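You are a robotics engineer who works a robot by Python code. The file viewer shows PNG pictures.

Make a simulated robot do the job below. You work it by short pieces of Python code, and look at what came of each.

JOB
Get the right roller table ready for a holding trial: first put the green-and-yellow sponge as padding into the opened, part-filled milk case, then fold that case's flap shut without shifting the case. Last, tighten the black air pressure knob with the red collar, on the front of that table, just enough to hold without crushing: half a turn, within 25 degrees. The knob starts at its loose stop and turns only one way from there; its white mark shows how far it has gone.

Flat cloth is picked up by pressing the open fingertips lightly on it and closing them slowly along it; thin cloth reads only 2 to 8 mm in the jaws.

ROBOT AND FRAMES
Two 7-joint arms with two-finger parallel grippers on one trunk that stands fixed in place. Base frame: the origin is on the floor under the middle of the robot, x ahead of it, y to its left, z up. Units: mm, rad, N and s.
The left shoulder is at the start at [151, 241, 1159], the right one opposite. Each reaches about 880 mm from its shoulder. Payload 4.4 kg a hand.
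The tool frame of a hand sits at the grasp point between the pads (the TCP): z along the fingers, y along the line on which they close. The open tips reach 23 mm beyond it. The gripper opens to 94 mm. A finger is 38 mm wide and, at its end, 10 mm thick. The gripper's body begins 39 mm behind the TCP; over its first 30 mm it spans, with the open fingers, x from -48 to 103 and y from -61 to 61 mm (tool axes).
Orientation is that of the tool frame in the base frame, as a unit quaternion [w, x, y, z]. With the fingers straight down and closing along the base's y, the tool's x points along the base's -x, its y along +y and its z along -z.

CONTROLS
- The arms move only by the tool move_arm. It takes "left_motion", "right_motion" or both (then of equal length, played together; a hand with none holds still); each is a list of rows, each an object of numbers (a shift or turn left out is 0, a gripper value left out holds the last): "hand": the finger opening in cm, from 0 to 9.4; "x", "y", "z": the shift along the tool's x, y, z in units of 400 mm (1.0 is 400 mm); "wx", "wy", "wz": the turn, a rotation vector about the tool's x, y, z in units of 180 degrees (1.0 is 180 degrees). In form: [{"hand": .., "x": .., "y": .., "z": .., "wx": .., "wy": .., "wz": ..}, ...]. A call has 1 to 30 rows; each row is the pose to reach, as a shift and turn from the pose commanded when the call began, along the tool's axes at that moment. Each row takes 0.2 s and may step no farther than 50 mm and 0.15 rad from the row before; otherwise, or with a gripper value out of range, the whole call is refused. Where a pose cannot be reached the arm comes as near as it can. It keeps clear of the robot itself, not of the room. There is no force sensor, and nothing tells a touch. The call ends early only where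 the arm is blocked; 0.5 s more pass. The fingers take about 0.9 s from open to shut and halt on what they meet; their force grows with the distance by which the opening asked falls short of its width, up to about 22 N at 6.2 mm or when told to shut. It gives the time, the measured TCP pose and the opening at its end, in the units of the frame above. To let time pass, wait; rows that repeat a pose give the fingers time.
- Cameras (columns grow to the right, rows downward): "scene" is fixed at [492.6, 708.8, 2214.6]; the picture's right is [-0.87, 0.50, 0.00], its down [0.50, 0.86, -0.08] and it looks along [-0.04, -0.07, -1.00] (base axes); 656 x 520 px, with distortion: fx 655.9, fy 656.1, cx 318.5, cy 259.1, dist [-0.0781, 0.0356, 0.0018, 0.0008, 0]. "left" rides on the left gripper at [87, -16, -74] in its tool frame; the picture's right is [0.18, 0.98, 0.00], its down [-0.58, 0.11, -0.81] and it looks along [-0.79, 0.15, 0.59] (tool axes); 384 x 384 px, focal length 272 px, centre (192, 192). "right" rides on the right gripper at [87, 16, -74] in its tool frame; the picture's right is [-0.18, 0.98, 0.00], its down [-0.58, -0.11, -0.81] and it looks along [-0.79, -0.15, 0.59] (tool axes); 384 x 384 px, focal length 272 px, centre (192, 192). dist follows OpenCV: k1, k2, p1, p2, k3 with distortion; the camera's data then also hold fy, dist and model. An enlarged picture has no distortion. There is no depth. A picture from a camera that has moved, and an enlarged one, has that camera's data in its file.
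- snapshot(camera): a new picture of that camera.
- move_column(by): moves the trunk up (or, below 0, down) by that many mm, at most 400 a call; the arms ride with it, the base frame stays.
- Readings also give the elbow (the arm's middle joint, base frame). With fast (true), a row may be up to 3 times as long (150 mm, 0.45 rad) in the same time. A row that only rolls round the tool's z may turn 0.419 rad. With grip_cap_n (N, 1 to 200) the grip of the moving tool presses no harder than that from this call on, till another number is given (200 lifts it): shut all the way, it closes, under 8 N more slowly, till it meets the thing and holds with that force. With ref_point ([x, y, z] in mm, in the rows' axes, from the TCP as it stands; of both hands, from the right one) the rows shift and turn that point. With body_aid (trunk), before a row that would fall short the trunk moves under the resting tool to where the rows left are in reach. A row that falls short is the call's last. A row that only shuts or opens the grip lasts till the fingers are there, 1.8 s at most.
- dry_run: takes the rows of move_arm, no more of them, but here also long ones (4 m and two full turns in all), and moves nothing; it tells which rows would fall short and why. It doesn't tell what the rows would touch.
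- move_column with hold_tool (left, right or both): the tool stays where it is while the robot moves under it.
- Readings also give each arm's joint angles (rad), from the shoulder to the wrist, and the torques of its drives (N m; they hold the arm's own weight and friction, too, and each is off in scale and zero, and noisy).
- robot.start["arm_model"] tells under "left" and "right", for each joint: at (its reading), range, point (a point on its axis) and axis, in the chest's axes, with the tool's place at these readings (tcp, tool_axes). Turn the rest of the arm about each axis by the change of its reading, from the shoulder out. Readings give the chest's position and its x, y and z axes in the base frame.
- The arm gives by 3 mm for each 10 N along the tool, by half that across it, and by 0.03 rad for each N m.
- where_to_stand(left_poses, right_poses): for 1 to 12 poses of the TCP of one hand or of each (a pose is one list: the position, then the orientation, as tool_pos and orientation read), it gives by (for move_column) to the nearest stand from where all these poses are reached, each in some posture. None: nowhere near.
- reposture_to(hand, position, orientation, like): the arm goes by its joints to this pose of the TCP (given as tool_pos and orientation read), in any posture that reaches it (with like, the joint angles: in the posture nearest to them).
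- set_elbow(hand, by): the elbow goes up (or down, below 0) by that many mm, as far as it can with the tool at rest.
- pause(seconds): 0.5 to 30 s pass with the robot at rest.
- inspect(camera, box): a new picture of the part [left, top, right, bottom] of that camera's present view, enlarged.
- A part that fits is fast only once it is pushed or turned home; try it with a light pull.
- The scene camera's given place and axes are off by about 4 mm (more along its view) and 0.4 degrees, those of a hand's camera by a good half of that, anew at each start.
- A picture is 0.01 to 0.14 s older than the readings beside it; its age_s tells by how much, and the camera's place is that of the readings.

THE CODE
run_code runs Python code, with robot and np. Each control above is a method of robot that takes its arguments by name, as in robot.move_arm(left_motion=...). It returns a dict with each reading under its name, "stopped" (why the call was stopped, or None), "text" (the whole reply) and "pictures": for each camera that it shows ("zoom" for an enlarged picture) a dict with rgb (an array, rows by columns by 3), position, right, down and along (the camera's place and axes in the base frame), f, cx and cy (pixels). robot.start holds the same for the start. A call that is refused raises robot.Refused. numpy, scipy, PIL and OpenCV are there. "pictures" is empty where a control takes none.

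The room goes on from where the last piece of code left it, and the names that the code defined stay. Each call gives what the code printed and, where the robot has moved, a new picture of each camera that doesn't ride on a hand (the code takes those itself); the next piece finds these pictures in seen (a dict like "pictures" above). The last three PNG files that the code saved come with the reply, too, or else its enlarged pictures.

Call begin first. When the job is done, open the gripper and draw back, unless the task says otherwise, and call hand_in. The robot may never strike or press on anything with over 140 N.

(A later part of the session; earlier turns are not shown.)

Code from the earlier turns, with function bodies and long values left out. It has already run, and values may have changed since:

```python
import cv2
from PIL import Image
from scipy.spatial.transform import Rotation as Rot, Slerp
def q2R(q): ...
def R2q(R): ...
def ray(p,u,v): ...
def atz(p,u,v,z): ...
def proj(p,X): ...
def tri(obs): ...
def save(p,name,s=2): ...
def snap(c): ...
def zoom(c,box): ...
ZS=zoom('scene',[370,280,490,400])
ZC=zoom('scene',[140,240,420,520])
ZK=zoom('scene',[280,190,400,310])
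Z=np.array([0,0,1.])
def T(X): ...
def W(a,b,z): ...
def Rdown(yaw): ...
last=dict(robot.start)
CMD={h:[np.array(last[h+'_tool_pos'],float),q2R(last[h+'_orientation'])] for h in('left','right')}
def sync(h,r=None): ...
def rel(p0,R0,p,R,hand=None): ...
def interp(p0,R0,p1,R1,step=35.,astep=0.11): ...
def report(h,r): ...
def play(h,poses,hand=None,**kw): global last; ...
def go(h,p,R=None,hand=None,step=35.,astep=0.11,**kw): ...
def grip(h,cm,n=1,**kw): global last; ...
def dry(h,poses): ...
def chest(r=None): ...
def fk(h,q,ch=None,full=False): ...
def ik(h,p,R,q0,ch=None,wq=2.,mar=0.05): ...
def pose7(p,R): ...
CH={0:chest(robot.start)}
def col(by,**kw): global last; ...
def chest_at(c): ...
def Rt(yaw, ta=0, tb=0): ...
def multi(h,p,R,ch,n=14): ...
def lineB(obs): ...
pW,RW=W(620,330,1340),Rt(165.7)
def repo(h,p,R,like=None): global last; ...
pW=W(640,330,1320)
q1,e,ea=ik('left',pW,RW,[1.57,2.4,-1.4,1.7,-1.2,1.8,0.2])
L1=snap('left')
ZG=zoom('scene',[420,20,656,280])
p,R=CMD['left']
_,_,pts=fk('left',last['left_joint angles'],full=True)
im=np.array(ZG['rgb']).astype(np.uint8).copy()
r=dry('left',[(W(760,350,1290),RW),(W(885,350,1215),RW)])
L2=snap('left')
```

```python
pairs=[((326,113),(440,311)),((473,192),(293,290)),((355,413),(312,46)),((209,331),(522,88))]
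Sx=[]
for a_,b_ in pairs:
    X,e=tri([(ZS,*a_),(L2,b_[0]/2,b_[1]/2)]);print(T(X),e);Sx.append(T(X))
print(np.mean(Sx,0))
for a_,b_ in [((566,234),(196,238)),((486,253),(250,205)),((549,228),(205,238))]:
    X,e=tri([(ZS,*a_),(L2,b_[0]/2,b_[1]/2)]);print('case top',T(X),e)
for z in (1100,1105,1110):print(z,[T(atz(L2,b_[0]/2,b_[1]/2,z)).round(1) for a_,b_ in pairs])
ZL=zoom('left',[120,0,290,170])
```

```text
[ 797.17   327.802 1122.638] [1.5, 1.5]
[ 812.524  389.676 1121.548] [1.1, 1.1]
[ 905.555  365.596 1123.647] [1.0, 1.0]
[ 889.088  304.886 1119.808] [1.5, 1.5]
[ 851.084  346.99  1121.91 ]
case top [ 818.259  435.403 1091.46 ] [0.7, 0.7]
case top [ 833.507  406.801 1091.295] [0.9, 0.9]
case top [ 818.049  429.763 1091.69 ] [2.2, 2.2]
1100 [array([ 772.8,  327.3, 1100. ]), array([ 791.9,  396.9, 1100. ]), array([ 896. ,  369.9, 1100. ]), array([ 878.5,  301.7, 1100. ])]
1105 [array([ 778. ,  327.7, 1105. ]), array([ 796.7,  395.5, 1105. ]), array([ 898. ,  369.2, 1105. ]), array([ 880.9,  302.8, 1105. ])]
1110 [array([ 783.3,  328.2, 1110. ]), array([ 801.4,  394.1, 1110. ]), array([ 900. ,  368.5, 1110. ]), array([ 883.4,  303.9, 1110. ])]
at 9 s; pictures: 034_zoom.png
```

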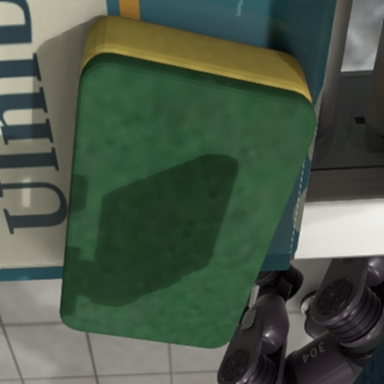

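```python
CAM={'left':(np.array([87,-16,-74.]),np.array([0.18,0.98,0]),np.array([-0.58,0.11,-0.81]),np.array([-0.79,0.15,0.59])),
     'right':(np.array([87,16,-74.]),np.array([-0.18,0.98,0]),np.array([-0.58,-0.11,-0.81]),np.array([-0.79,-0.15,0.59]))}
def lookat(h,cam,tgt,pix=(195,110)):
    c,rt,dn,al=CAM[h]
    d=al+rt*(pix[0]-192)/272+dn*(pix[1]-192)/272;d/=np.linalg.norm(d)
    s=rt-d*(rt@d);s/=np.linalg.norm(s)
    D=tgt-cam;D/=np.linalg.norm(D);S_=np.cross(Z,D);S_/=np.linalg.norm(S_)
    R=np.array([D,S_,np.cross(D,S_)]).T@np.array([d,s,np.cross(d,s)])
    return cam-R@c,R
pO,RO=lookat('right',W(430,-300,1400),W(950,70,1110))
print(T(pO),T(RO[:,2]),T(RO[:,0]))
q0=np.array(last['right_joint angles'])
q=q0
for p,R in interp(*CMD['right'],pO,RO):
    q,e,ea=ik('right',p,R,q);print(T(p).round(),q.round(2),round(e,1),round(ea,3),T(fk('right',q,full=True)[2][3]).round())
r=dry('right',[(pO,RO)])
```

```text
[ 522.626 -235.069 1377.516] [ 0.394  0.274 -0.877] [-0.602 -0.645 -0.471]
[ 383. -269. 1517.] [ 2.26  0.54 -1.1   1.25 -1.01  1.96 -1.85] 0.0 0.0 [ 110. -426. 1525.]
[ 393. -267. 1507.] [ 2.24  0.53 -1.09  1.27 -1.05  1.92 -1.94] 0.0 0.0 [ 115. -429. 1518.]
[ 403. -264. 1497.] [ 2.22  0.52 -1.08  1.28 -1.09  1.88 -2.04] 0.0 0.0 [ 120. -431. 1511.]
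[ 413. -262. 1487.] [ 2.19  0.51 -1.07  1.3  -1.13  1.84 -2.13] 0.0 0.0 [ 125. -434. 1504.]
[ 423. -260. 1477.] [ 2.17  0.5  -1.06  1.31 -1.16  1.8  -2.23] 0.0 0.0 [ 130. -436. 1496.]
[ 433. -257. 1467.] [ 2.15  0.49 -1.05  1.33 -1.2   1.75 -2.32] 0.0 0.0 [ 134. -439. 1487.]
[ 443. -255. 1457.] [ 2.12  0.48 -1.04  1.34 -1.23  1.71 -2.42] 0.0 0.0 [ 139. -441. 1479.]
[ 453. -252. 1447.] [ 2.1   0.47 -1.03  1.34 -1.26  1.67 -2.52] 0.0 0.0 [ 144. -444. 1469.]
[ 463. -250. 1437.] [ 2.07  0.45 -1.02  1.35 -1.29  1.63 -2.62] 0.0 0.0 [ 149. -446. 1460.]
[ 473. -247. 1427.] [ 2.05  0.44 -1.02  1.35 -1.31  1.59 -2.73] 0.0 0.0 [ 154. -447. 1450.]
[ 483. -245. 1417.] [ 2.02  0.42 -1.01  1.35 -1.33  1.55 -2.83] 0.0 0.0 [ 160. -449. 1439.]
[ 493. -242. 1407.] [ 1.99  0.41 -1.    1.34 -1.35  1.51 -2.94] 0.0 0.0 [ 165. -449. 1429.]
[ 503. -240. 1397.] [ 1.85  0.31 -0.79  1.39 -1.57  1.63 -2.95] 11.8 0.047 [ 189. -449. 1372.]
[ 513. -238. 1387.] [ 1.84  0.33 -0.83  1.46 -1.57  1.55 -2.95] 27.0 0.112 [ 184. -455. 1369.]
[ 523. -235. 1378.] [ 1.84  0.35 -0.9   1.52 -1.57  1.45 -2.95] 41.2 0.18 [ 179. -461. 1372.]
right hand would fall short: row 1 (row 1: joint 7 at its end (1 is at the shoulder); short by 32.0 mm and 0.244 rad; another posture of the arm reaches the last pose; with body_aid the robot looks for a place from which the rows are in reach)
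at 9 s; pictures: scene
```

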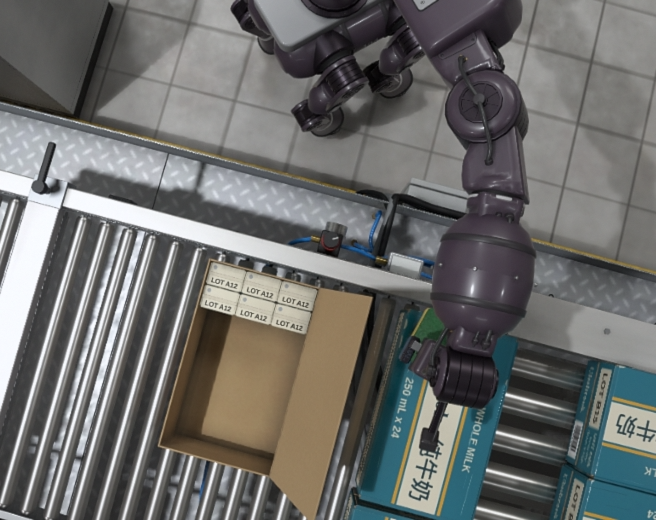

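```python
def lookat(h,cam,tgt,pix=(195,110),roll=0):
    c,rt,dn,al=CAM[h]
    d=al+rt*(pix[0]-192)/272+dn*(pix[1]-192)/272;d/=np.linalg.norm(d)
    s=rt-d*(rt@d);s/=np.linalg.norm(s)
    D=tgt-cam;D/=np.linalg.norm(D);S_=np.cross(Z,D);S_/=np.linalg.norm(S_)
    S_=Rot.from_rotvec(D*np.radians(roll)).apply(S_)
    R=np.array([D,S_,np.cross(D,S_)]).T@np.array([d,s,np.cross(d,s)])
    R=Rot.from_matrix(R).as_matrix()
    return cam-R@c,R
def sim(h,way,q=None,ch=None,every=1,start=None):
    q=np.array(last[h+'_joint angles']) if q is None else np.array(q)
    p0,R0=start or CMD[h];worst=0
    for p1,R1 in way:
        for p,R in interp(p0,R0,p1,R1):
            q,e,ea=ik(h,p,R,q,ch);worst=max(worst,e)
        print(T(p1).round(),q.round(2),'worst',round(worst,1),round(ea,3),'elbow',T(fk(h,q,ch,full=True)[2][3]).round());worst=0
        p0,R0=p1,R1
    return q
for roll in (-40,-20,20,40,90,135,180):
    pO,RO=lookat('right',W(430,-300,1400),W(950,70,1110),roll=roll)
    print(roll,T(RO[:,2]),T(RO[:,0]));sim('right',[(pO,RO)])
```

```text
-40 [ 0.666 -0.005 -0.746] [-0.232 -0.952 -0.201]
[ 511. -222. 1372.] [ 2.75  0.42 -2.11  1.79 -1.57  0.28 -2.95] worst 32.5 0.181 elbow [  76. -289. 1616.]
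-20 [ 0.526  0.116 -0.843] [-0.416 -0.829 -0.373]
[ 517. -228. 1376.] [ 2.2   0.53 -1.42  1.71 -1.57  0.97 -2.95] worst 46.0 0.234 elbow [ 125. -438. 1499.]
20 [ 0.286  0.449 -0.846] [-0.768 -0.42  -0.483]
[ 527. -243. 1376.] [ 1.7   0.18 -0.6   1.3  -1.57  1.67 -2.95] worst 21.7 0.082 elbow [ 210. -435. 1309.]
40 [ 0.216  0.622 -0.753] [-0.895 -0.182 -0.407]
[ 530. -250. 1371.] [ 1.77  0.26 -0.79  1.1  -1.18  1.52 -2.95] worst 0.0 0.0 elbow [ 199. -445. 1338.]
90 [ 0.243  0.91  -0.336] [-0.954  0.286  0.084]
[ 528. -262. 1353.] [ 1.57  0.29 -0.74  1.18 -0.88  1.25 -2.4 ] worst 0.0 0.0 elbow [ 180. -477. 1265.]
135 [0.487 0.872 0.052] [-0.688  0.346  0.637]
[ 517. -260. 1336.] [ 1.34  0.35 -0.74  1.49 -0.83  0.74 -1.8 ] worst 0.0 0.0 elbow [ 139. -503. 1185.]
180 [0.792 0.571 0.216] [-0.276  0.02   0.961]
[ 504. -246. 1330.] [ 1.51  0.58 -1.17  1.82 -0.89 -0.17 -0.89] worst 0.0 0.0 elbow [ 100. -547. 1266.]
at 9 s; pictures: none, as the robot has not moved
```

```python
pO,RO=lookat('right',W(430,-300,1400),W(950,70,1110),roll=90)
r=dry('right',[(pO,RO)])
if 'every row' in r['text']:
    go('right',pO,RO)
    R1=snap('right');save(R1,'r.png')
```

```text
every row is in reach
t=11.7 stop=None T=[ 526.6 -261.2 1355.5] err=[-1.6  1.2  2.7] rerr=[ 0.  -0.3 -0.4] w=94.1
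   q [1.578, 0.305, -0.766, 1.187, -0.853, 1.236, -2.414] elbow [ 175. -480. 1274.] tq [26.73, 7.29, 8.88, 2.06, 0.74, -0.6, -0.07]
at 12 s; pictures: scene, r.png
```

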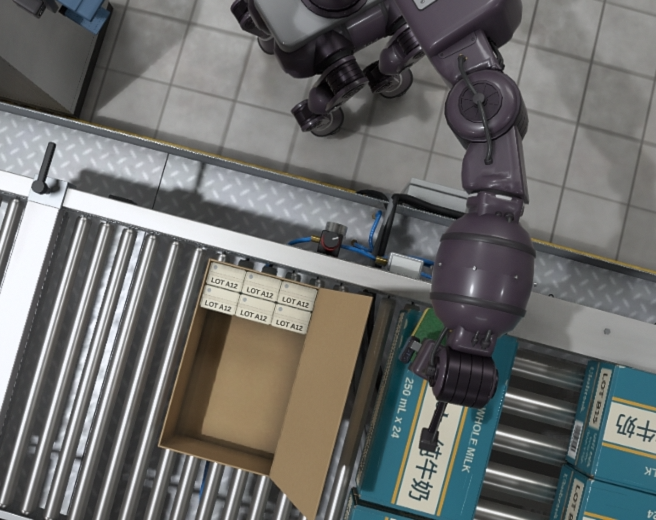

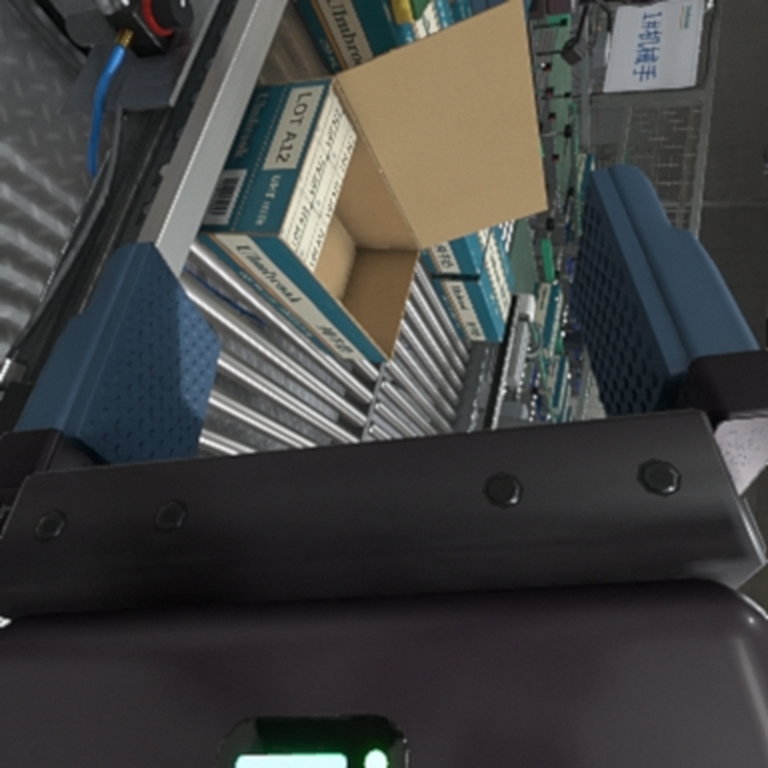

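```python
pO,RO=lookat('right',W(430,-300,1400),W(950,70,1110),pix=(195,142),roll=90)
go('right',pO,RO)
R1=snap('right')
ZR1=zoom('right',[90,100,230,240]);save(ZR1,'a.png')
ZR2=zoom('right',[160,20,290,150]);save(ZR2,'b.png')
ZR3=zoom('right',[40,10,130,100]);save(ZR3,'c.png')
```

```text
t=12.6 stop=None T=[ 520.5 -250.1 1355.3] err=[-2.1  0.8  3.4] rerr=[-0.2 -0.3 -0.4] w=94.1
   q [1.573, 0.264, -0.747, 1.148, -0.796, 1.316, -2.447] elbow [ 187. -471. 1268.] tq [26.45, 8.52, 9.04, 3.14, 0.78, -0.33, -0.18]
at 13 s; pictures: scene, a.png, b.png, c.png
```

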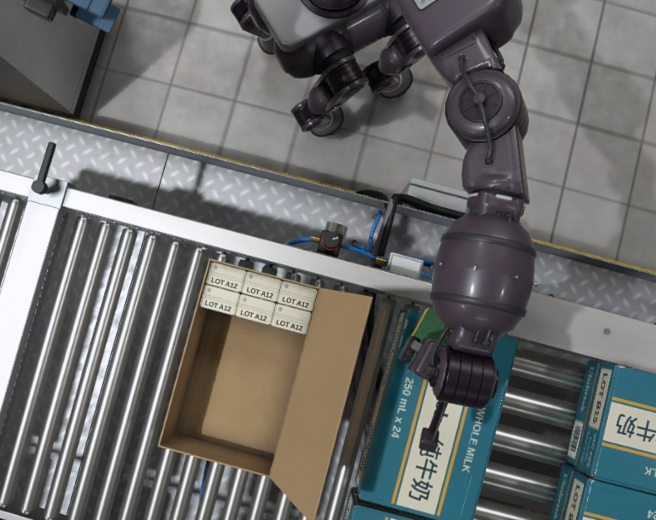

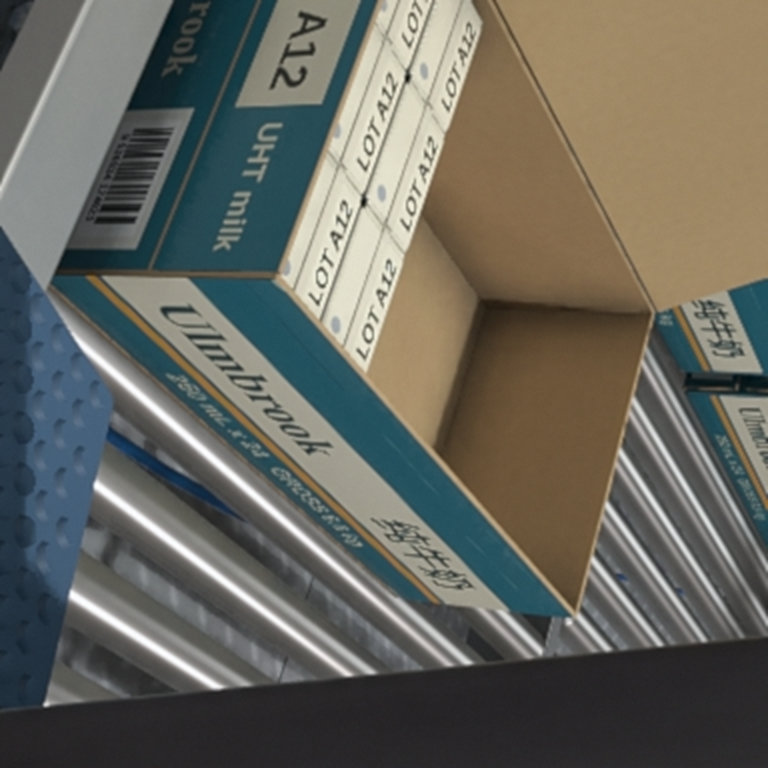

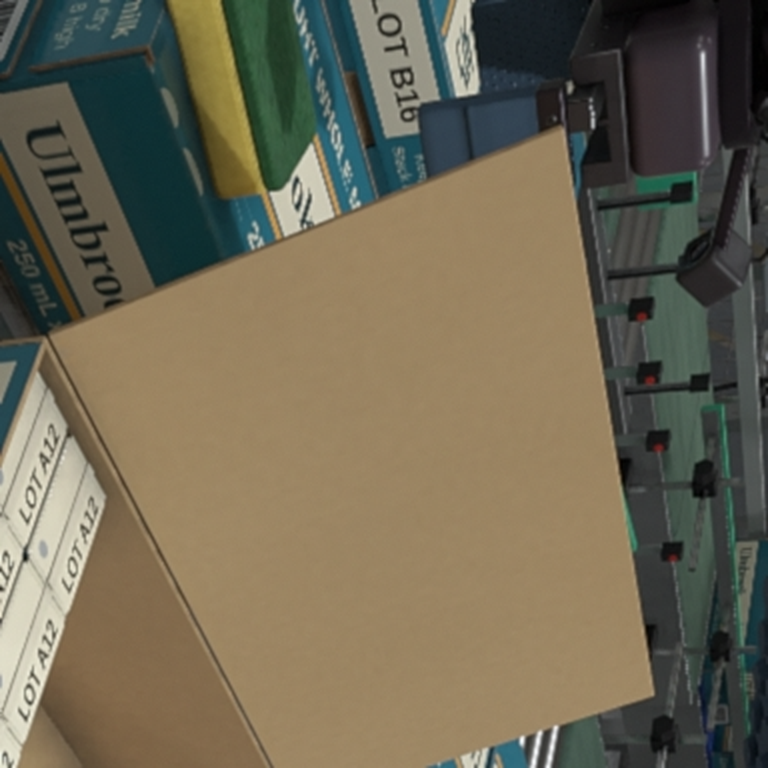

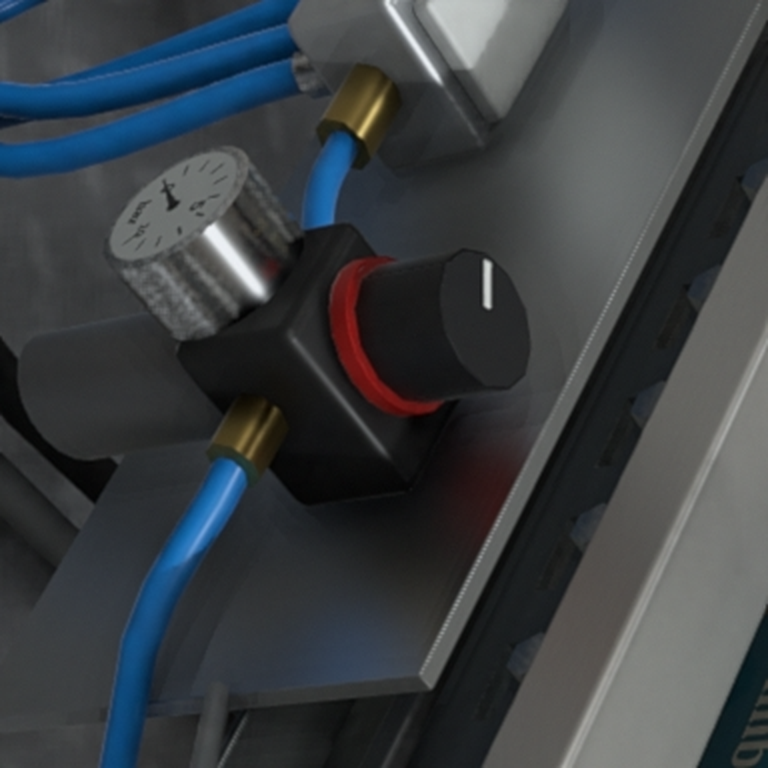

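```python
def t2(n,a_,b_):
    X,e=tri([a_,(b_[0],b_[1]/2,b_[2]/2)]);print(n,T(X).round(1),e);return T(X)
c1=t2('c1',(ZC,200,34),(ZR1,277,275))
c2=t2('c2',(ZC,103,380),(ZR1,577,616))
c3=t2('c3',(ZC,309,436),(ZR1,654,312))
c4=t2('c4',(ZC,399,88),(ZR2,48,338))
f4=t2('f4',(ZC,499,104),(ZR2,562,126))
f3=t2('f3',(ZC,390,523),(ZR2,654,694))
t2('floor',(ZC,183,357),(ZR1,440,500))
t2('brick',(ZC,378,172),(ZR2,105,497))
t2('brickX',(ZC,257,97),(ZR1,363,201))
kn=t2('knob',(ZK,288,214),(ZR3,485,319))
t2('mark out',(ZK,319,207),(ZR3,487,261));t2('mark in',(ZK,295,213),(ZR3,488,308))
def ata(p,u,v,a):
    o,d=ray(p,u,v);o=T(o);d=T(d);return o+d*(a-o[0])/d[0]
def atb(p,u,v,b):
    o,d=ray(p,u,v);o=T(o);d=T(d);return o+d*(b-o[1])/d[1]
print('floor far corner',ata(ZR1,481/2,300/2,c3[0]-3),'bottom near',ata(ZR1,52/2,275/2,c1[0]))
print('collar top',atb(ZR3,357/2,330/2,kn[1]-9))
print('rail front top',lineB([(ZK,328,296),(ZR3,680/2,540/2)]),'front bottom',ata(ZR3,600/2,540/2,746))
```

```text
c1 [ 810.6  -53.5 1083. ] [4.2, 4.2]
c2 [1142.8  -53.7 1082.1] [4.4, 4.4]
c3 [1143.1  142.6 1080.9] [3.9, 3.9]
c4 [ 811.1  140.7 1084.4] [4.5, 4.5]
f4 [ 810.5  220.1 1266. ] [2.3, 2.3]
f3 [1142.7  220.  1266.2] [2.5, 2.5]
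floor [1124.8    0.3  988. ] [4.4, 4.4]
brick [ 893.7  140.8 1073. ] [2.9, 2.9]
brickX [ 854.6   12.3 1073.7] [3.4, 3.4]
knob [711.4 138.7 958.8] [3.0, 3.0]
mark out [704.9 151.2 958.8] [2.9, 2.9]
mark in [710.4 141.5 959.2] [2.8, 2.8]
floor far corner [1140.092  150.642  962.991] bottom near [810.614 -50.258 974.946]
collar top [699.046 129.732 931.018]
rail front top [ 748.739 1007.927] front bottom [746.    102.527 984.644]
at 13 s; pictures: none, as the robot has not moved
```

```python
go('left',W(851,347,1200));go('left',W(851,347,1160),step=20)
L3=snap('left');save(L3,'l.png')
Zs=zoom('right',[150,0,270,100]);save(Zs,'r.png')
for s in Sx: print(proj(L3,W(*s))*2)
```

```text
t=13.4 stop=None T=[ 848.9  346.6 1197.7] err=[-2.1 -0.4 -2.3] rerr=[-0.2  0.2 -0.2] w=93.9
   q [1.302, 1.92, -1.602, 0.96, -1.107, 1.475, -0.175] elbow [ 507.  344. 1376.] tq [9.95, 9.04, 7.2, -2.91, 0.08, 0.07, -0.01]
t=14.3 stop=None T=[ 850.2  348.6 1158.9] err=[-0.8  1.6 -1.1] rerr=[-0.2 -0.1 -0.2] w=93.9
   q [1.232, 1.902, -1.649, 0.979, -1.033, 1.377, -0.19] elbow [ 508.  343. 1368.] tq [10.8, 11.18, 7.24, -2.89, -0.03, 0.01, 0.04]
[454.306 362.847]
[255.953 337.667]
[255.845 -22.447]
[592.749  48.316]
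at 14 s; pictures: scene, l.png, r.png
```

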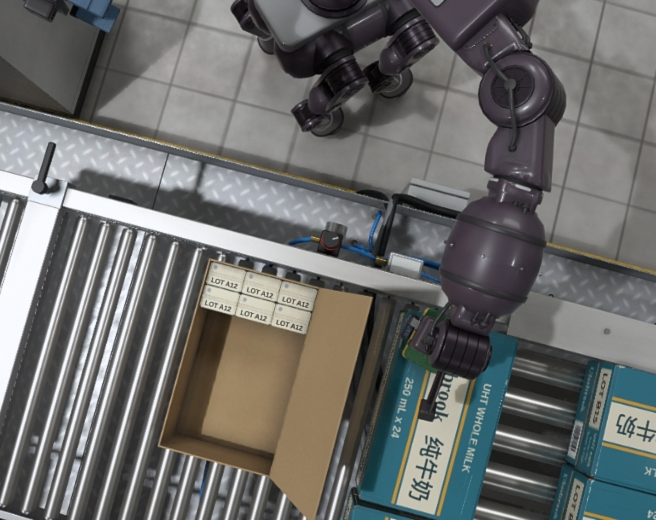

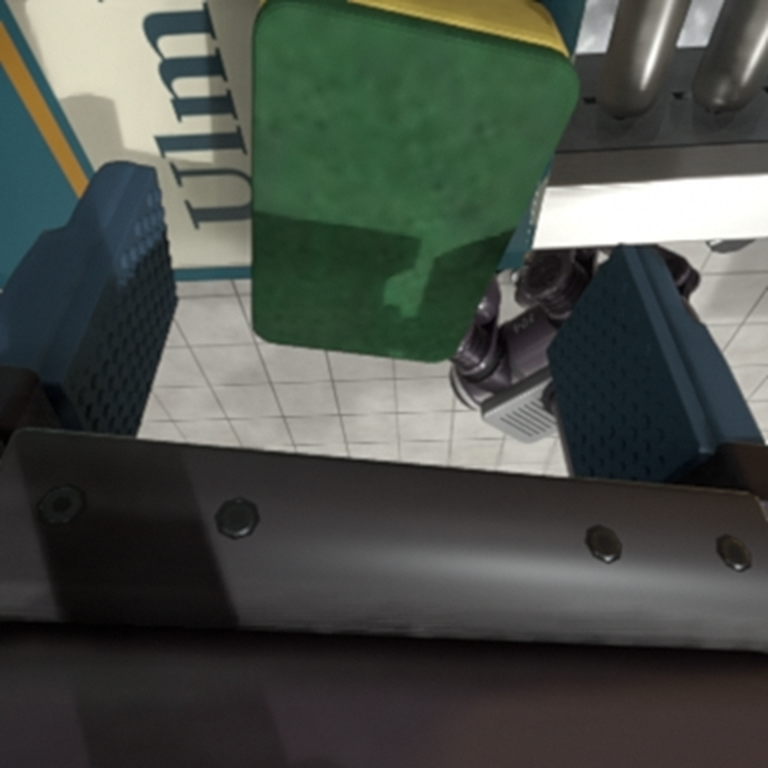

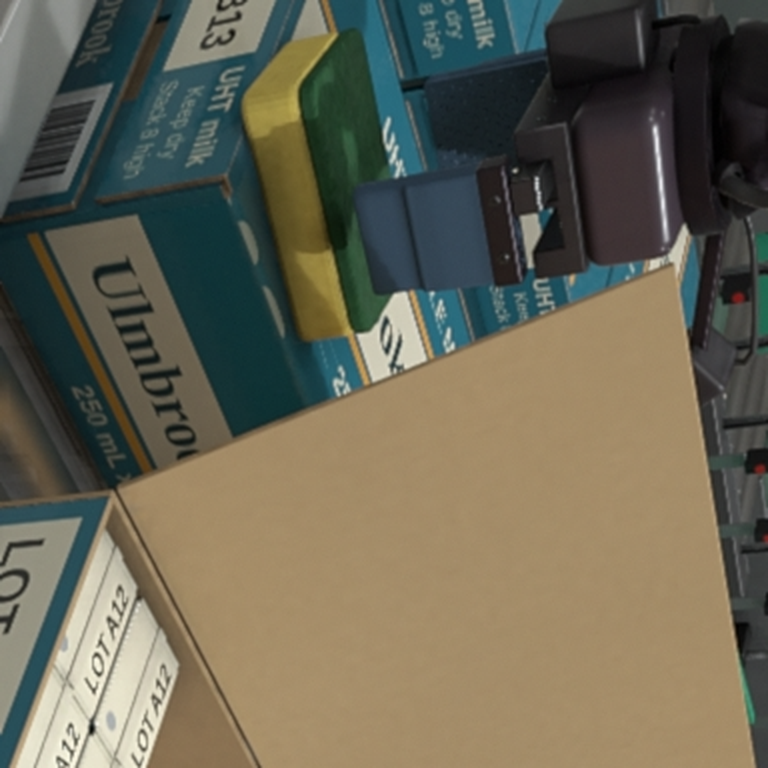

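```python
go('left',W(851,347,1122),step=15)
grip('left',0,n=2,grip_cap_n=10)
robot.pause(seconds=0.5)
L4=snap('left');save(L4,'l.png')
Zs=zoom('right',[150,0,270,100]);save(Zs,'r.png')
```

```text
t=15.3 stop=None T=[ 851.8  348.5 1120.7] err=[ 0.8  1.5 -1.3] rerr=[-0.2 -0.1 -0.2] w=93.9
   q [1.164, 1.873, -1.686, 0.99, -0.97, 1.285, -0.202] elbow [ 514.  340. 1364.] tq [10.81, 12.46, 6.83, -3.41, -0.01, -0.02, 0.05]
t=18.4 stop=None T=[ 851.7  348.2 1121. ] err=[ 0.7  1.2 -1. ] rerr=[-0.2 -0.1 -0.1] w=53.2
   q [1.164, 1.873, -1.686, 0.991, -0.97, 1.285, -0.201] elbow [ 514.  340. 1364.] tq [11.06, 12.63, 6.7, -3.47, -0.05, 0.08, 0.02]
at 19 s; pictures: scene, l.png, r.png
```

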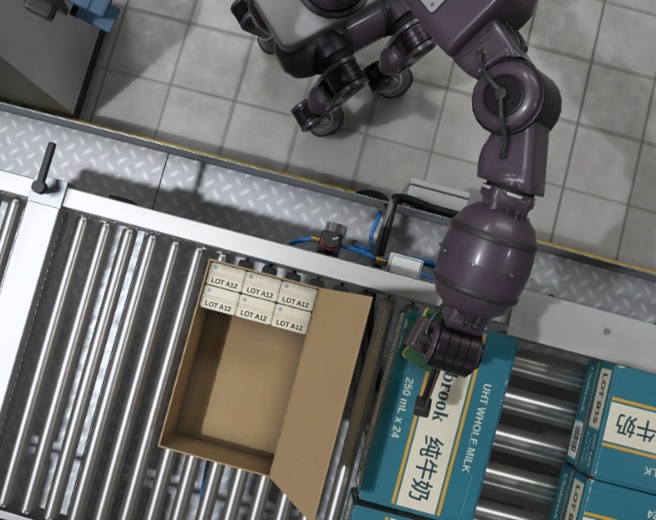

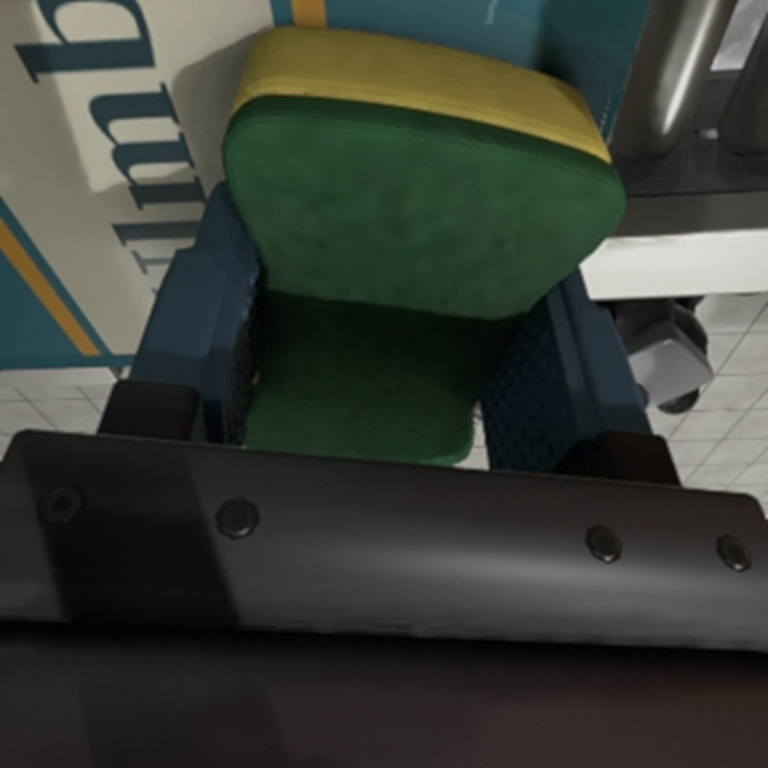

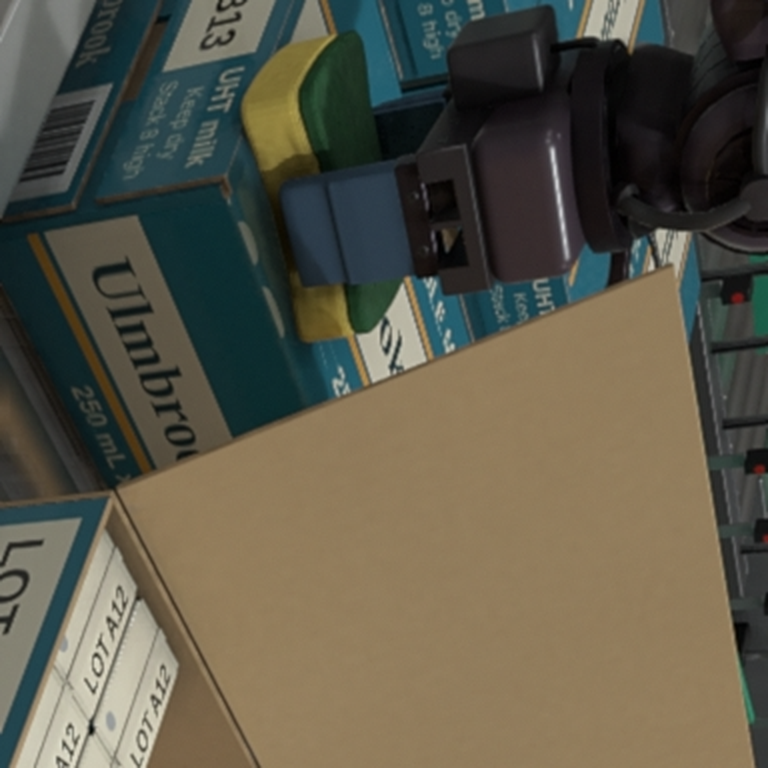

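```python
go('left',W(851,347,1185),step=20)
RF=Rt(180)
way=[(W(660,347,1200),RW),(W(660,30,1200),RF)]
q=sim('left',way);dry('left',way)
q=sim('left',[(W(660,30,1200),RF),(W(800,30,1160),RF),(W(962,30,1140),RF),(W(962,30,990),RF)],q=q,ch=CH[0],start=(W(660,30,1200),RF))
L5=snap('left');save(L5,'l.png')
```

```text
t=20.3 stop=None T=[ 851.   348.6 1185.6] err=[0.  1.6 0.6] rerr=[-0.2 -0.1 -0.1] w=45.7
   q [1.239, 1.913, -1.578, 0.963, -1.079, 1.445, -0.182] elbow [ 504.  345. 1377.] tq [10.01, 10.44, 7.13, -3.06, 0.06, 0.03, 0.0]
[ 660.  347. 1200.] [ 1.23  2.46 -1.57  1.8  -1.13  1.31  0.08] worst 0.0 0.0 elbow [ 331.  429. 1438.]
[ 660.   30. 1200.] [ 1.27  1.91 -1.18  2.   -1.27  1.47  1.19] worst 0.0 0.0 elbow [ 504.  339. 1388.]
every row is in reach
[ 660.   30. 1200.] [ 1.49  2.19 -0.95  2.05 -1.07  1.65  1.13] worst 0.0 0.0 elbow [ 488.  329. 1320.]
[ 800.   30. 1160.] [ 1.42  1.94 -1.02  1.61 -1.25  1.65  0.89] worst 0.0 0.0 elbow [ 559.  277. 1285.]
[ 962.   30. 1140.] [ 1.61  1.49 -1.08  0.72 -1.56  1.77  0.42] worst 0.0 0.0 elbow [ 640.  139. 1232.]
[962.  30. 990.] [ 1.31  1.47 -1.09  0.83 -1.43  1.49  0.47] worst 0.0 0.0 elbow [ 641.  159. 1176.]
at 20 s; pictures: scene, l.png
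```

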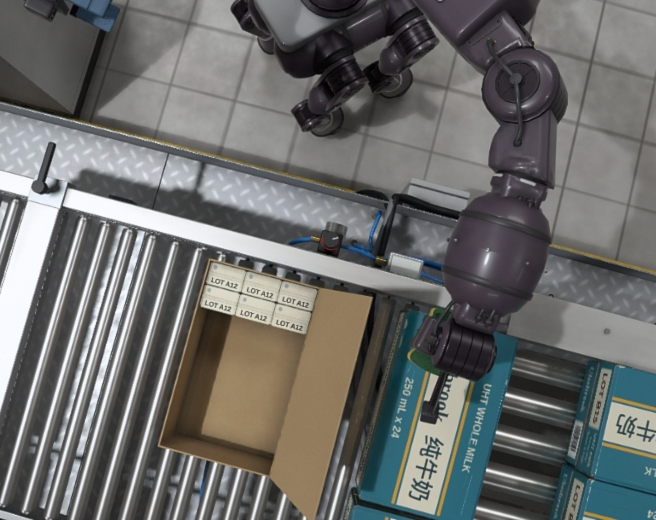

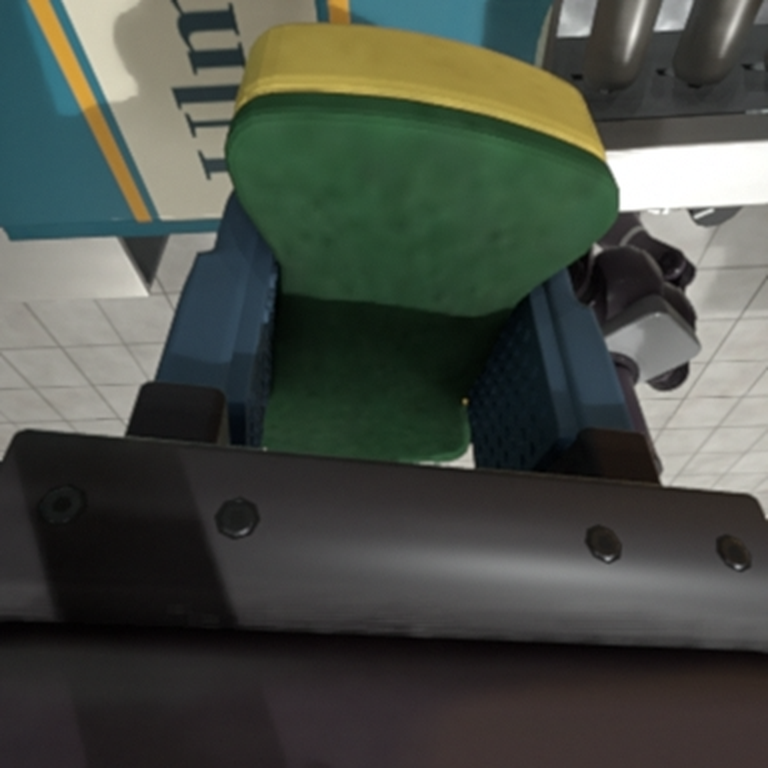

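```python
go('left',W(660,347,1200),RW)
go('left',W(660,30,1200),RF)
L5=snap('left');save(L5,'l.png')
```

```text
t=22.0 stop=None T=[ 659.3  346.9 1200.7] err=[-0.7 -0.1  0.7] rerr=[-0.3  0.  -0.1] w=45.6
   q [1.346, 2.463, -1.62, 1.796, -1.187, 1.37, 0.101] elbow [ 329.  437. 1421.] tq [-2.66, 4.74, 9.22, -2.26, 0.05, 0.05, 0.0]
t=24.5 stop=None T=[ 658.5   30.1 1202.8] err=[-1.5  0.1  2.8] rerr=[ 0.1 -0.2  0.1] w=45.6
   q [1.309, 1.918, -1.216, 2.004, -1.269, 1.475, 1.185] elbow [ 503.  341. 1388.] tq [13.2, 7.68, 9.19, -1.45, 0.05, -0.04, -0.01]
at 25 s; pictures: scene, l.png
```

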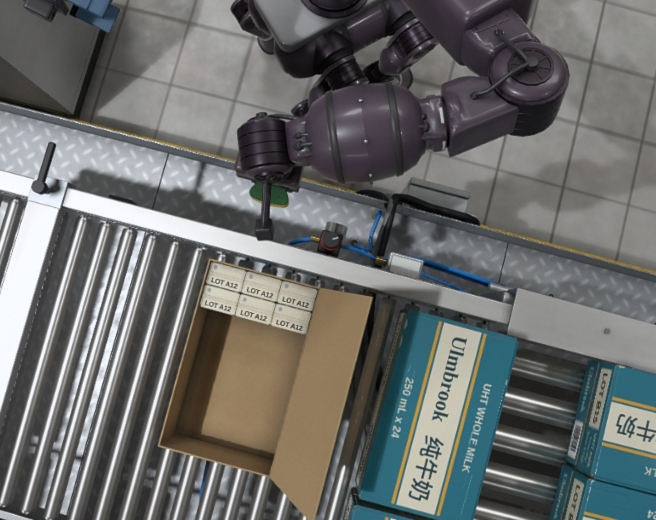

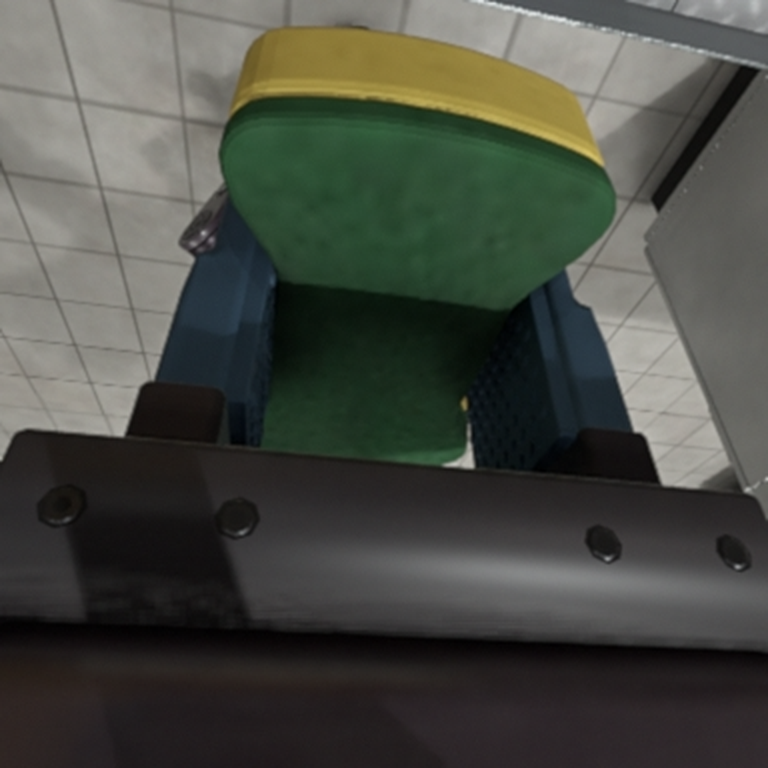

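```python
r=col(-90,hold_tool='both')
def flap_pts(ang=114):
    t=np.radians(ang)
    return np.array([[a,140-s*np.cos(t),1086+s*np.sin(t)] for a in np.linspace(811,1143,34) for s in np.linspace(0,197,21)])
rim=np.array([[a,b,1087] for a in np.linspace(811,897,10) for b in np.linspace(-55,140,20)]+[[a,b,1087] for a in np.linspace(811,1143,34) for b in (-55,140)])
def clear(h,q,ch=None,obs=None):
    p,R,pts=fk(h,q,ch,True);wr=T(pts[5]);el=T(pts[3]);m=T(pts[4])
    d=(m-wr)/np.linalg.norm(m-wr)
    sph=[(wr,48)]+[(wr+d*s,70) for s in (115,140,165,185)]+[(m,48),(el,60)]
    return [round(min(np.min(np.linalg.norm(o-c,axis=1))-r_ for c,r_ in sph)) for o in (obs or (flap_pts(),rim))]
for zt in (1140,990):
  for q3 in (-1.0,-1.4,-1.8,-2.1,-2.4):
    q,e,ea=ik('left',W(962,25,zt),RF,[1.3+(-1.1-q3)*0.5,1.47,q3,0.8,-1.4+(-1.1-q3)*0.55,1.5,0.4])
    print(zt,q.round(2),round(e,1),T(fk('left',q,full=True)[2][3]).round(),clear('left',q))
```

```text
time_s: 26.6
left_tool_pos: [441.4, 489.1, 1202.9]
left_orientation: [0.001, 0.924, 0.383, 0.0]
left_gripper_width: 45.6
left_joint angles: [1.585, 2.138, -1.082, 2.053, -1.122, 1.658, 1.152]
left_joint torques: [7.41, 5.24, 8.79, -2.56, -0.04, 0.02, 0.03]
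left_elbow: [108.2, 583.0, 1320.9]
right_tool_pos: [544.1, 194.6, 1355.4]
right_orientation: [-0.217, -0.208, 0.781, 0.548]
right_gripper_width: 94.1
right_joint angles: [1.869, 0.353, -0.668, 1.276, -0.808, 1.271, -2.229]
right_joint torques: [24.93, 7.45, 9.18, 1.57, 0.7, -0.56, -0.17]
right_elbow: [519.6, -196.8, 1216.6]
trunk travel left (down, up): [-178.0, 210.0]
chest position: [100.0, 0.3, 1172.3]
chest axes: [[0.9625, 0.0, -0.2713], [0.0, 1.0, -0.0001], [0.2713, 0.0001, 0.9625]]
1140 [ 1.56  1.42 -1.04  0.66 -1.6   1.77  0.41] 0.0 [ 638.  131. 1236.] [44, 110]
1140 [ 1.72  1.45 -1.41  0.67 -1.38  1.68  0.4 ] 0.0 [ 634.  130. 1258.] [50, 125]
1140 [ 1.89  1.45 -1.79  0.67 -1.16  1.6   0.38] 0.0 [ 630.  124. 1280.] [61, 140]
1140 [ 2.01  1.42 -2.09  0.66 -0.98  1.54  0.34] 0.0 [ 627.  116. 1295.] [71, 149]
1140 [ 2.11  1.38 -2.38  0.66 -0.78  1.48  0.3 ] 0.0 [ 624.  104. 1310.] [83, 155]
990 [ 1.27  1.39 -1.03  0.76 -1.49  1.5   0.46] 0.0 [ 639.  149. 1174.] [-6, 3]
990 [ 1.44  1.42 -1.41  0.77 -1.27  1.4   0.44] 0.0 [ 639.  143. 1200.] [5, 14]
990 [ 1.62  1.42 -1.79  0.77 -1.04  1.32  0.4 ] 0.0 [ 640.  131. 1224.] [19, 24]
990 [ 1.74  1.4  -2.07  0.76 -0.87  1.26  0.36] 0.0 [ 640.  119. 1239.] [30, 31]
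990 [ 1.84  1.36 -2.33  0.76 -0.68  1.21  0.3 ] 0.0 [ 639.  104. 1252.] [43, 36]
at 27 s; pictures: scene
```

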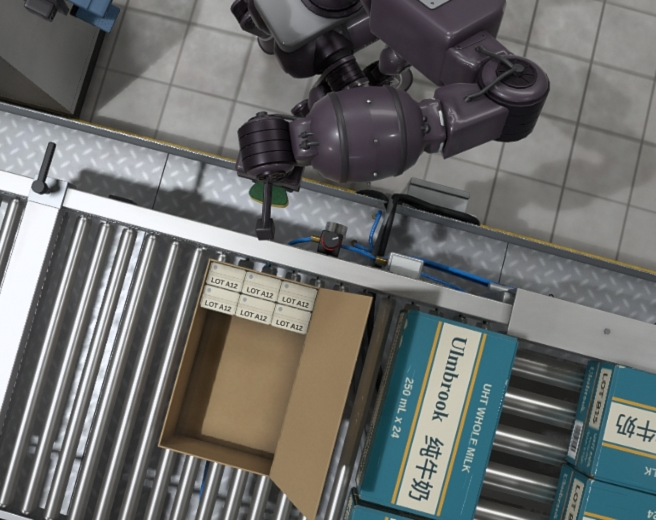

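```python
def elbow(h,by):
    global last
    r=robot.set_elbow(hand=h,by=by);last=r;report(h,r)
    if r['stopped']:print(r['text'])
    return r
elbow('left',130)
q=np.array(last['left_joint angles'])
p0=CMD['left'][0]
for p in [W(720,20,1190),W(780,20,1180),W(840,20,1170),W(900,20,1160),W(962,25,1150),W(962,25,1070),W(962,25,990)]:
    q=sim('left',[(p,RF)],q=q,start=(p0,RF));p0=p;print('    clear',clear('left',q))
```

```text
t=29.3 stop=None T=[ 658.3   30.2 1202.6] err=[-1.7  0.2  2.6] rerr=[-0.1 -0.   0.3] w=45.6
   q [0.661, 2.51, -0.55, 2.011, -0.752, 1.246, 0.838] elbow [ 421.  266. 1448.] tq [8.12, 12.03, 6.32, -4.55, -0.08, 0.05, 0.05]
[ 720.   20. 1190.] [ 0.46  2.38 -0.39  1.81 -0.81  1.29  0.82] worst 0.0 0.0 elbow [ 473.  251. 1428.]
    clear [167, 232]
[ 780.   20. 1180.] [ 0.2   2.3  -0.18  1.59 -0.83  1.33  0.74] worst 0.0 0.0 elbow [ 512.  232. 1404.]
    clear [128, 209]
[ 840.   20. 1170.] [-0.19  2.33  0.05  1.31 -0.74  1.33  0.58] worst 0.0 0.0 elbow [ 542.  188. 1391.]
    clear [110, 197]
[ 900.   20. 1160.] [-0.6   2.43  0.24  0.95 -0.57  1.38  0.38] worst 0.0 0.0 elbow [ 574.  131. 1362.]
    clear [105, 187]
[ 962.   25. 1150.] [-1.1   2.52  0.68  0.39 -0.6   1.56  0.21] worst 9.7 0.017 elbow [ 608.   83. 1281.]
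    clear [94, 153]
[ 962.   25. 1070.] [-1.1   2.52  0.45  0.59 -0.4   1.34  0.22] worst 10.9 0.019 elbow [ 610.   89. 1278.]
    clear [77, 101]
[962.  25. 990.] [-1.1   2.52  0.34  0.8  -0.32  1.1   0.22] worst 25.9 0.043 elbow [ 610.   92. 1277.]
    clear [58, 33]
at 29 s; pictures: scene
```

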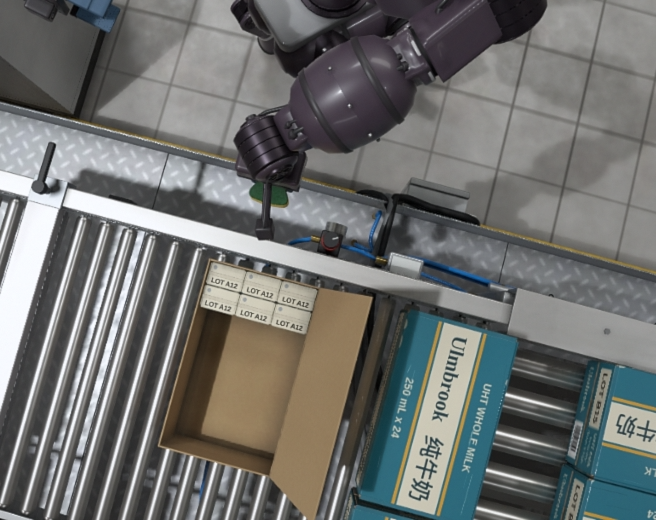

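```python
qT,_,_=ik('left',W(962,25,990),RF,[1.8,1.38,-2.25,0.76,-0.72,1.22,0.32])
q=qT;p0=W(962,25,990)
for p in [W(962,25,1150),W(900,20,1160),W(840,20,1170),W(780,20,1180),W(720,20,1190)]:
    q=sim('left',[(p,RF)],q=q,start=(p0,RF));p0=p;print('    clear',clear('left',q))
qB=q
q0=np.array(last['left_joint angles'])
for s in np.linspace(0,1,9):
    qq=q0+(qB-q0)*s
    p,R,pts=fk('left',qq,full=True);print(round(s,2),T(p).round(),T(R[:,2]).round(2),T(R[:,0]).round(2),T(pts[3]).round(),clear('left',qq))
```

```text
[ 962.   25. 1150.] [ 2.11  1.4  -2.29  0.66 -0.86  1.52  0.31] worst 0.0 0.0 elbow [ 625.  109. 1309.]
    clear [81, 161]
[ 900.   20. 1160.] [ 2.38  1.61 -2.32  1.11 -1.07  1.49  0.58] worst 0.0 0.0 elbow [ 595.  185. 1336.]
    clear [69, 175]
[ 840.   20. 1170.] [ 2.55  1.78 -2.3   1.41 -1.22  1.56  0.78] worst 0.0 0.0 elbow [ 573.  241. 1324.]
    clear [70, 182]
[ 780.   20. 1180.] [ 2.64  1.92 -2.23  1.65 -1.31  1.67  0.95] worst 0.0 0.0 elbow [ 556.  281. 1298.]
    clear [84, 192]
[ 720.   20. 1190.] [ 2.7   2.03 -2.16  1.86 -1.33  1.78  1.11] worst 0.0 0.0 elbow [ 542.  307. 1273.]
    clear [110, 209]
0.0 [ 659.   31. 1202.] [-0. -0. -1.] [ 1. -0. -0.] [ 420.  267. 1452.] [213, 268]
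0.12 [ 670.   67. 1207.] [ 0.   -0.06 -1.  ] [1.   0.07 0.  ] [ 417.  310. 1420.] [178, 267]
0.25 [ 679.   91. 1199.] [-0.01 -0.11 -0.99] [ 0.99  0.11 -0.02] [ 423.  341. 1383.] [147, 255]
0.38 [ 687.   99. 1185.] [-0.04 -0.15 -0.99] [ 0.99  0.12 -0.06] [ 437.  359. 1345.] [124, 236]
0.5 [ 695.   95. 1172.] [-0.07 -0.17 -0.98] [ 0.99  0.11 -0.09] [ 458.  364. 1311.] [110, 218]
0.62 [ 703.   80. 1163.] [-0.09 -0.16 -0.98] [ 0.99  0.08 -0.1 ] [ 481.  358. 1285.] [103, 205]
0.75 [ 710.   60. 1162.] [-0.09 -0.12 -0.99] [ 0.99  0.05 -0.09] [ 505.  344. 1270.] [94, 200]
0.88 [ 715.   38. 1171.] [-0.06 -0.07 -1.  ] [ 1.    0.02 -0.06] [ 526.  326. 1266.] [98, 197]
1.0 [ 720.   20. 1190.] [-0.  0. -1.] [ 1. -0.  0.] [ 542.  307. 1273.] [110, 209]
at 29 s; pictures: none, as the robot has not moved
```

```python
repo('left',W(720,20,1190),RF,qB)
way=[(W(840,20,1170),RF),(W(962,25,1150),RF),(W(962,25,990),RF)]
dry('left',way)
go('left',W(840,20,1170));print(clear('left',last['left_joint angles']))
if min(clear('left',last['left_joint angles']))>40:
    go('left',W(962,25,1150),step=25);print(clear('left',last['left_joint angles']))
R2=snap('right');save(R2,'r.png');L6=snap('left');save(L6,'l.png')
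```

```text
t=34.9 stop=None T=[ 719.8   20.  1190.1] err=[-0.2 -0.   0.1] rerr=[-0.1 -0.1 -0.2] w=45.6
   q [2.436, 2.026, -1.897, 1.871, -1.292, 1.763, 1.103] elbow [ 539.  305. 1279.] tq [11.38, -7.21, 9.72, -0.95, -0.01, -0.04, 0.02]
every row is in reach
t=36.3 stop=None T=[ 841.5   18.3 1171.3] err=[ 1.5 -1.7  1.3] rerr=[-0.1 -0.1 -0.2] w=45.6
   q [2.274, 1.805, -1.953, 1.412, -1.26, 1.623, 0.794] elbow [ 578.  241. 1309.] tq [16.82, -4.32, 9.68, -1.32, -0.08, -0.06, 0.04]
[62, 176]
t=38.4 stop=None T=[ 963.5   23.8 1148.6] err=[ 1.5 -1.2 -1.4] rerr=[-0.1 -0.1 -0.2] w=45.6
   q [1.993, 1.433, -1.972, 0.646, -1.056, 1.588, 0.351] elbow [ 628.  113. 1288.] tq [24.28, 1.43, 5.44, -3.06, 0.05, -0.09, 0.01]
[71, 152]
at 38 s; pictures: scene, r.png, l.png
```

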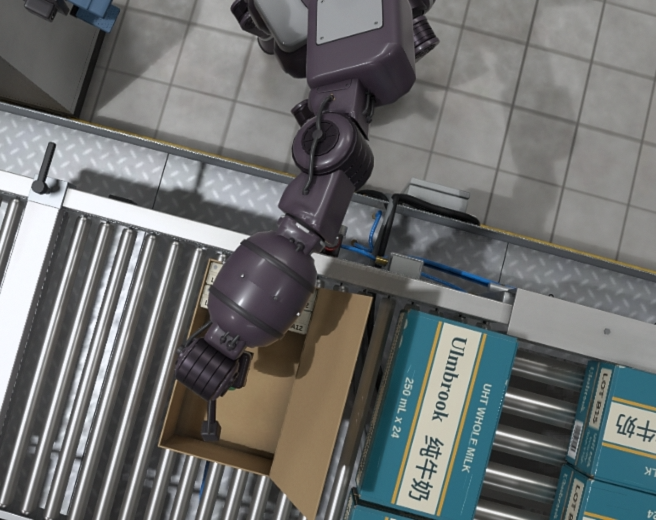

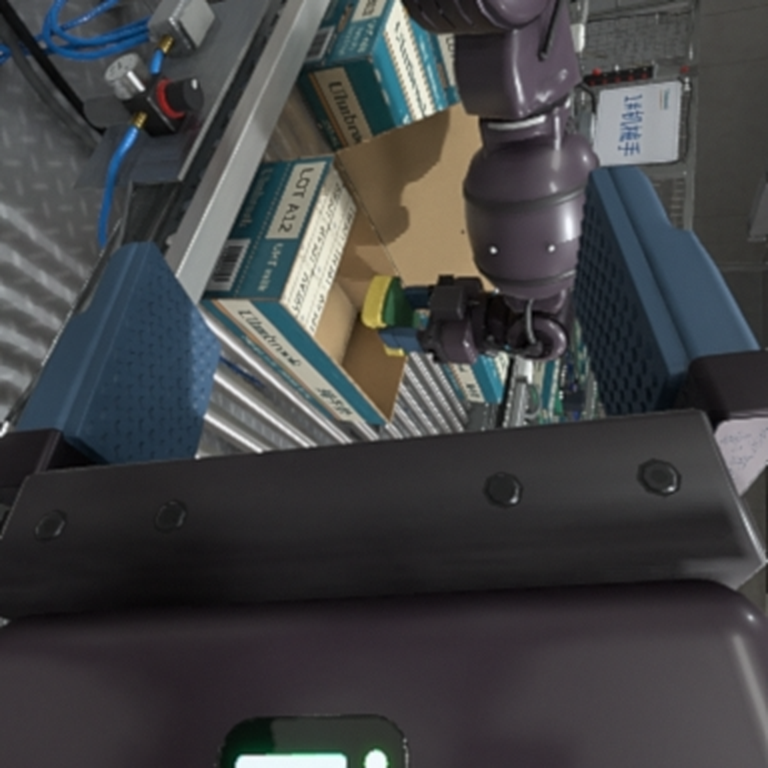

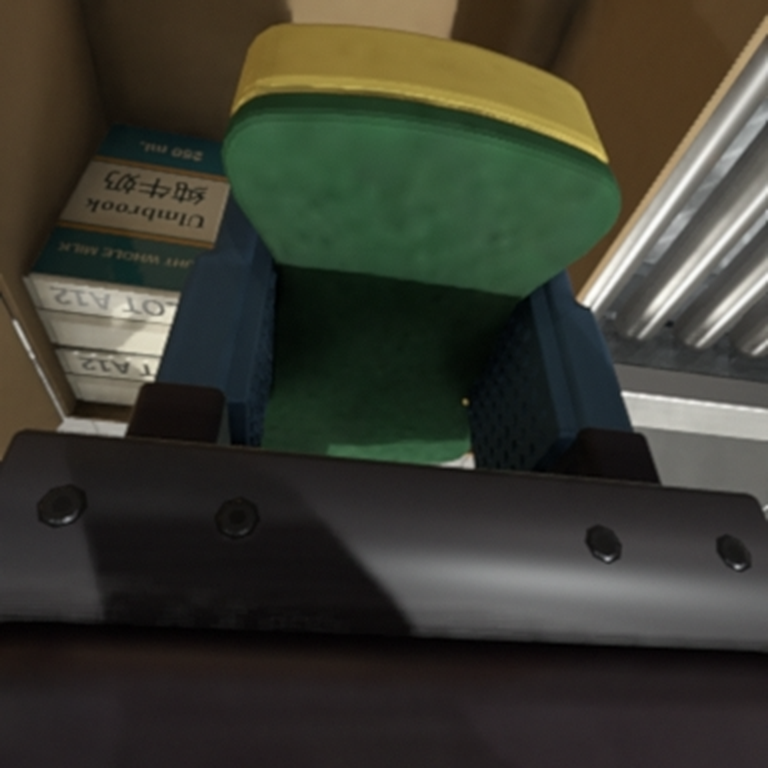

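```python
bt=t2('brick top corner',(ZC,378,172),(L6,25,275))
print('brick bottom',ata(L6,112/2,125/2,bt[0]),atb(L6,112/2,125/2,bt[1]),ata(L6,215/2,141/2,bt[0]))
t2('c4',(ZC,399,88),(L6,63,425))
for uv in [(765,22),(580,300)]: print('rim -B',T(atz(L6,uv[0]/2,uv[1]/2,1087)))
Zs=zoom('right',[130,100,300,220]);save(Zs,'r.png')
```

```text
brick top corner [ 895.6  139.  1079.8] [0.3, 0.3]
brick bottom [895.633 138.419 979.237] [894.794 138.959 977.895] [895.633  92.618 977.801]
c4 [ 815.9  140.3 1093.9] [2.8, 2.8]
rim -B [1015.096  -52.507 1087.   ]
rim -B [ 927.183  -52.909 1087.   ]
at 38 s; pictures: r.png
```

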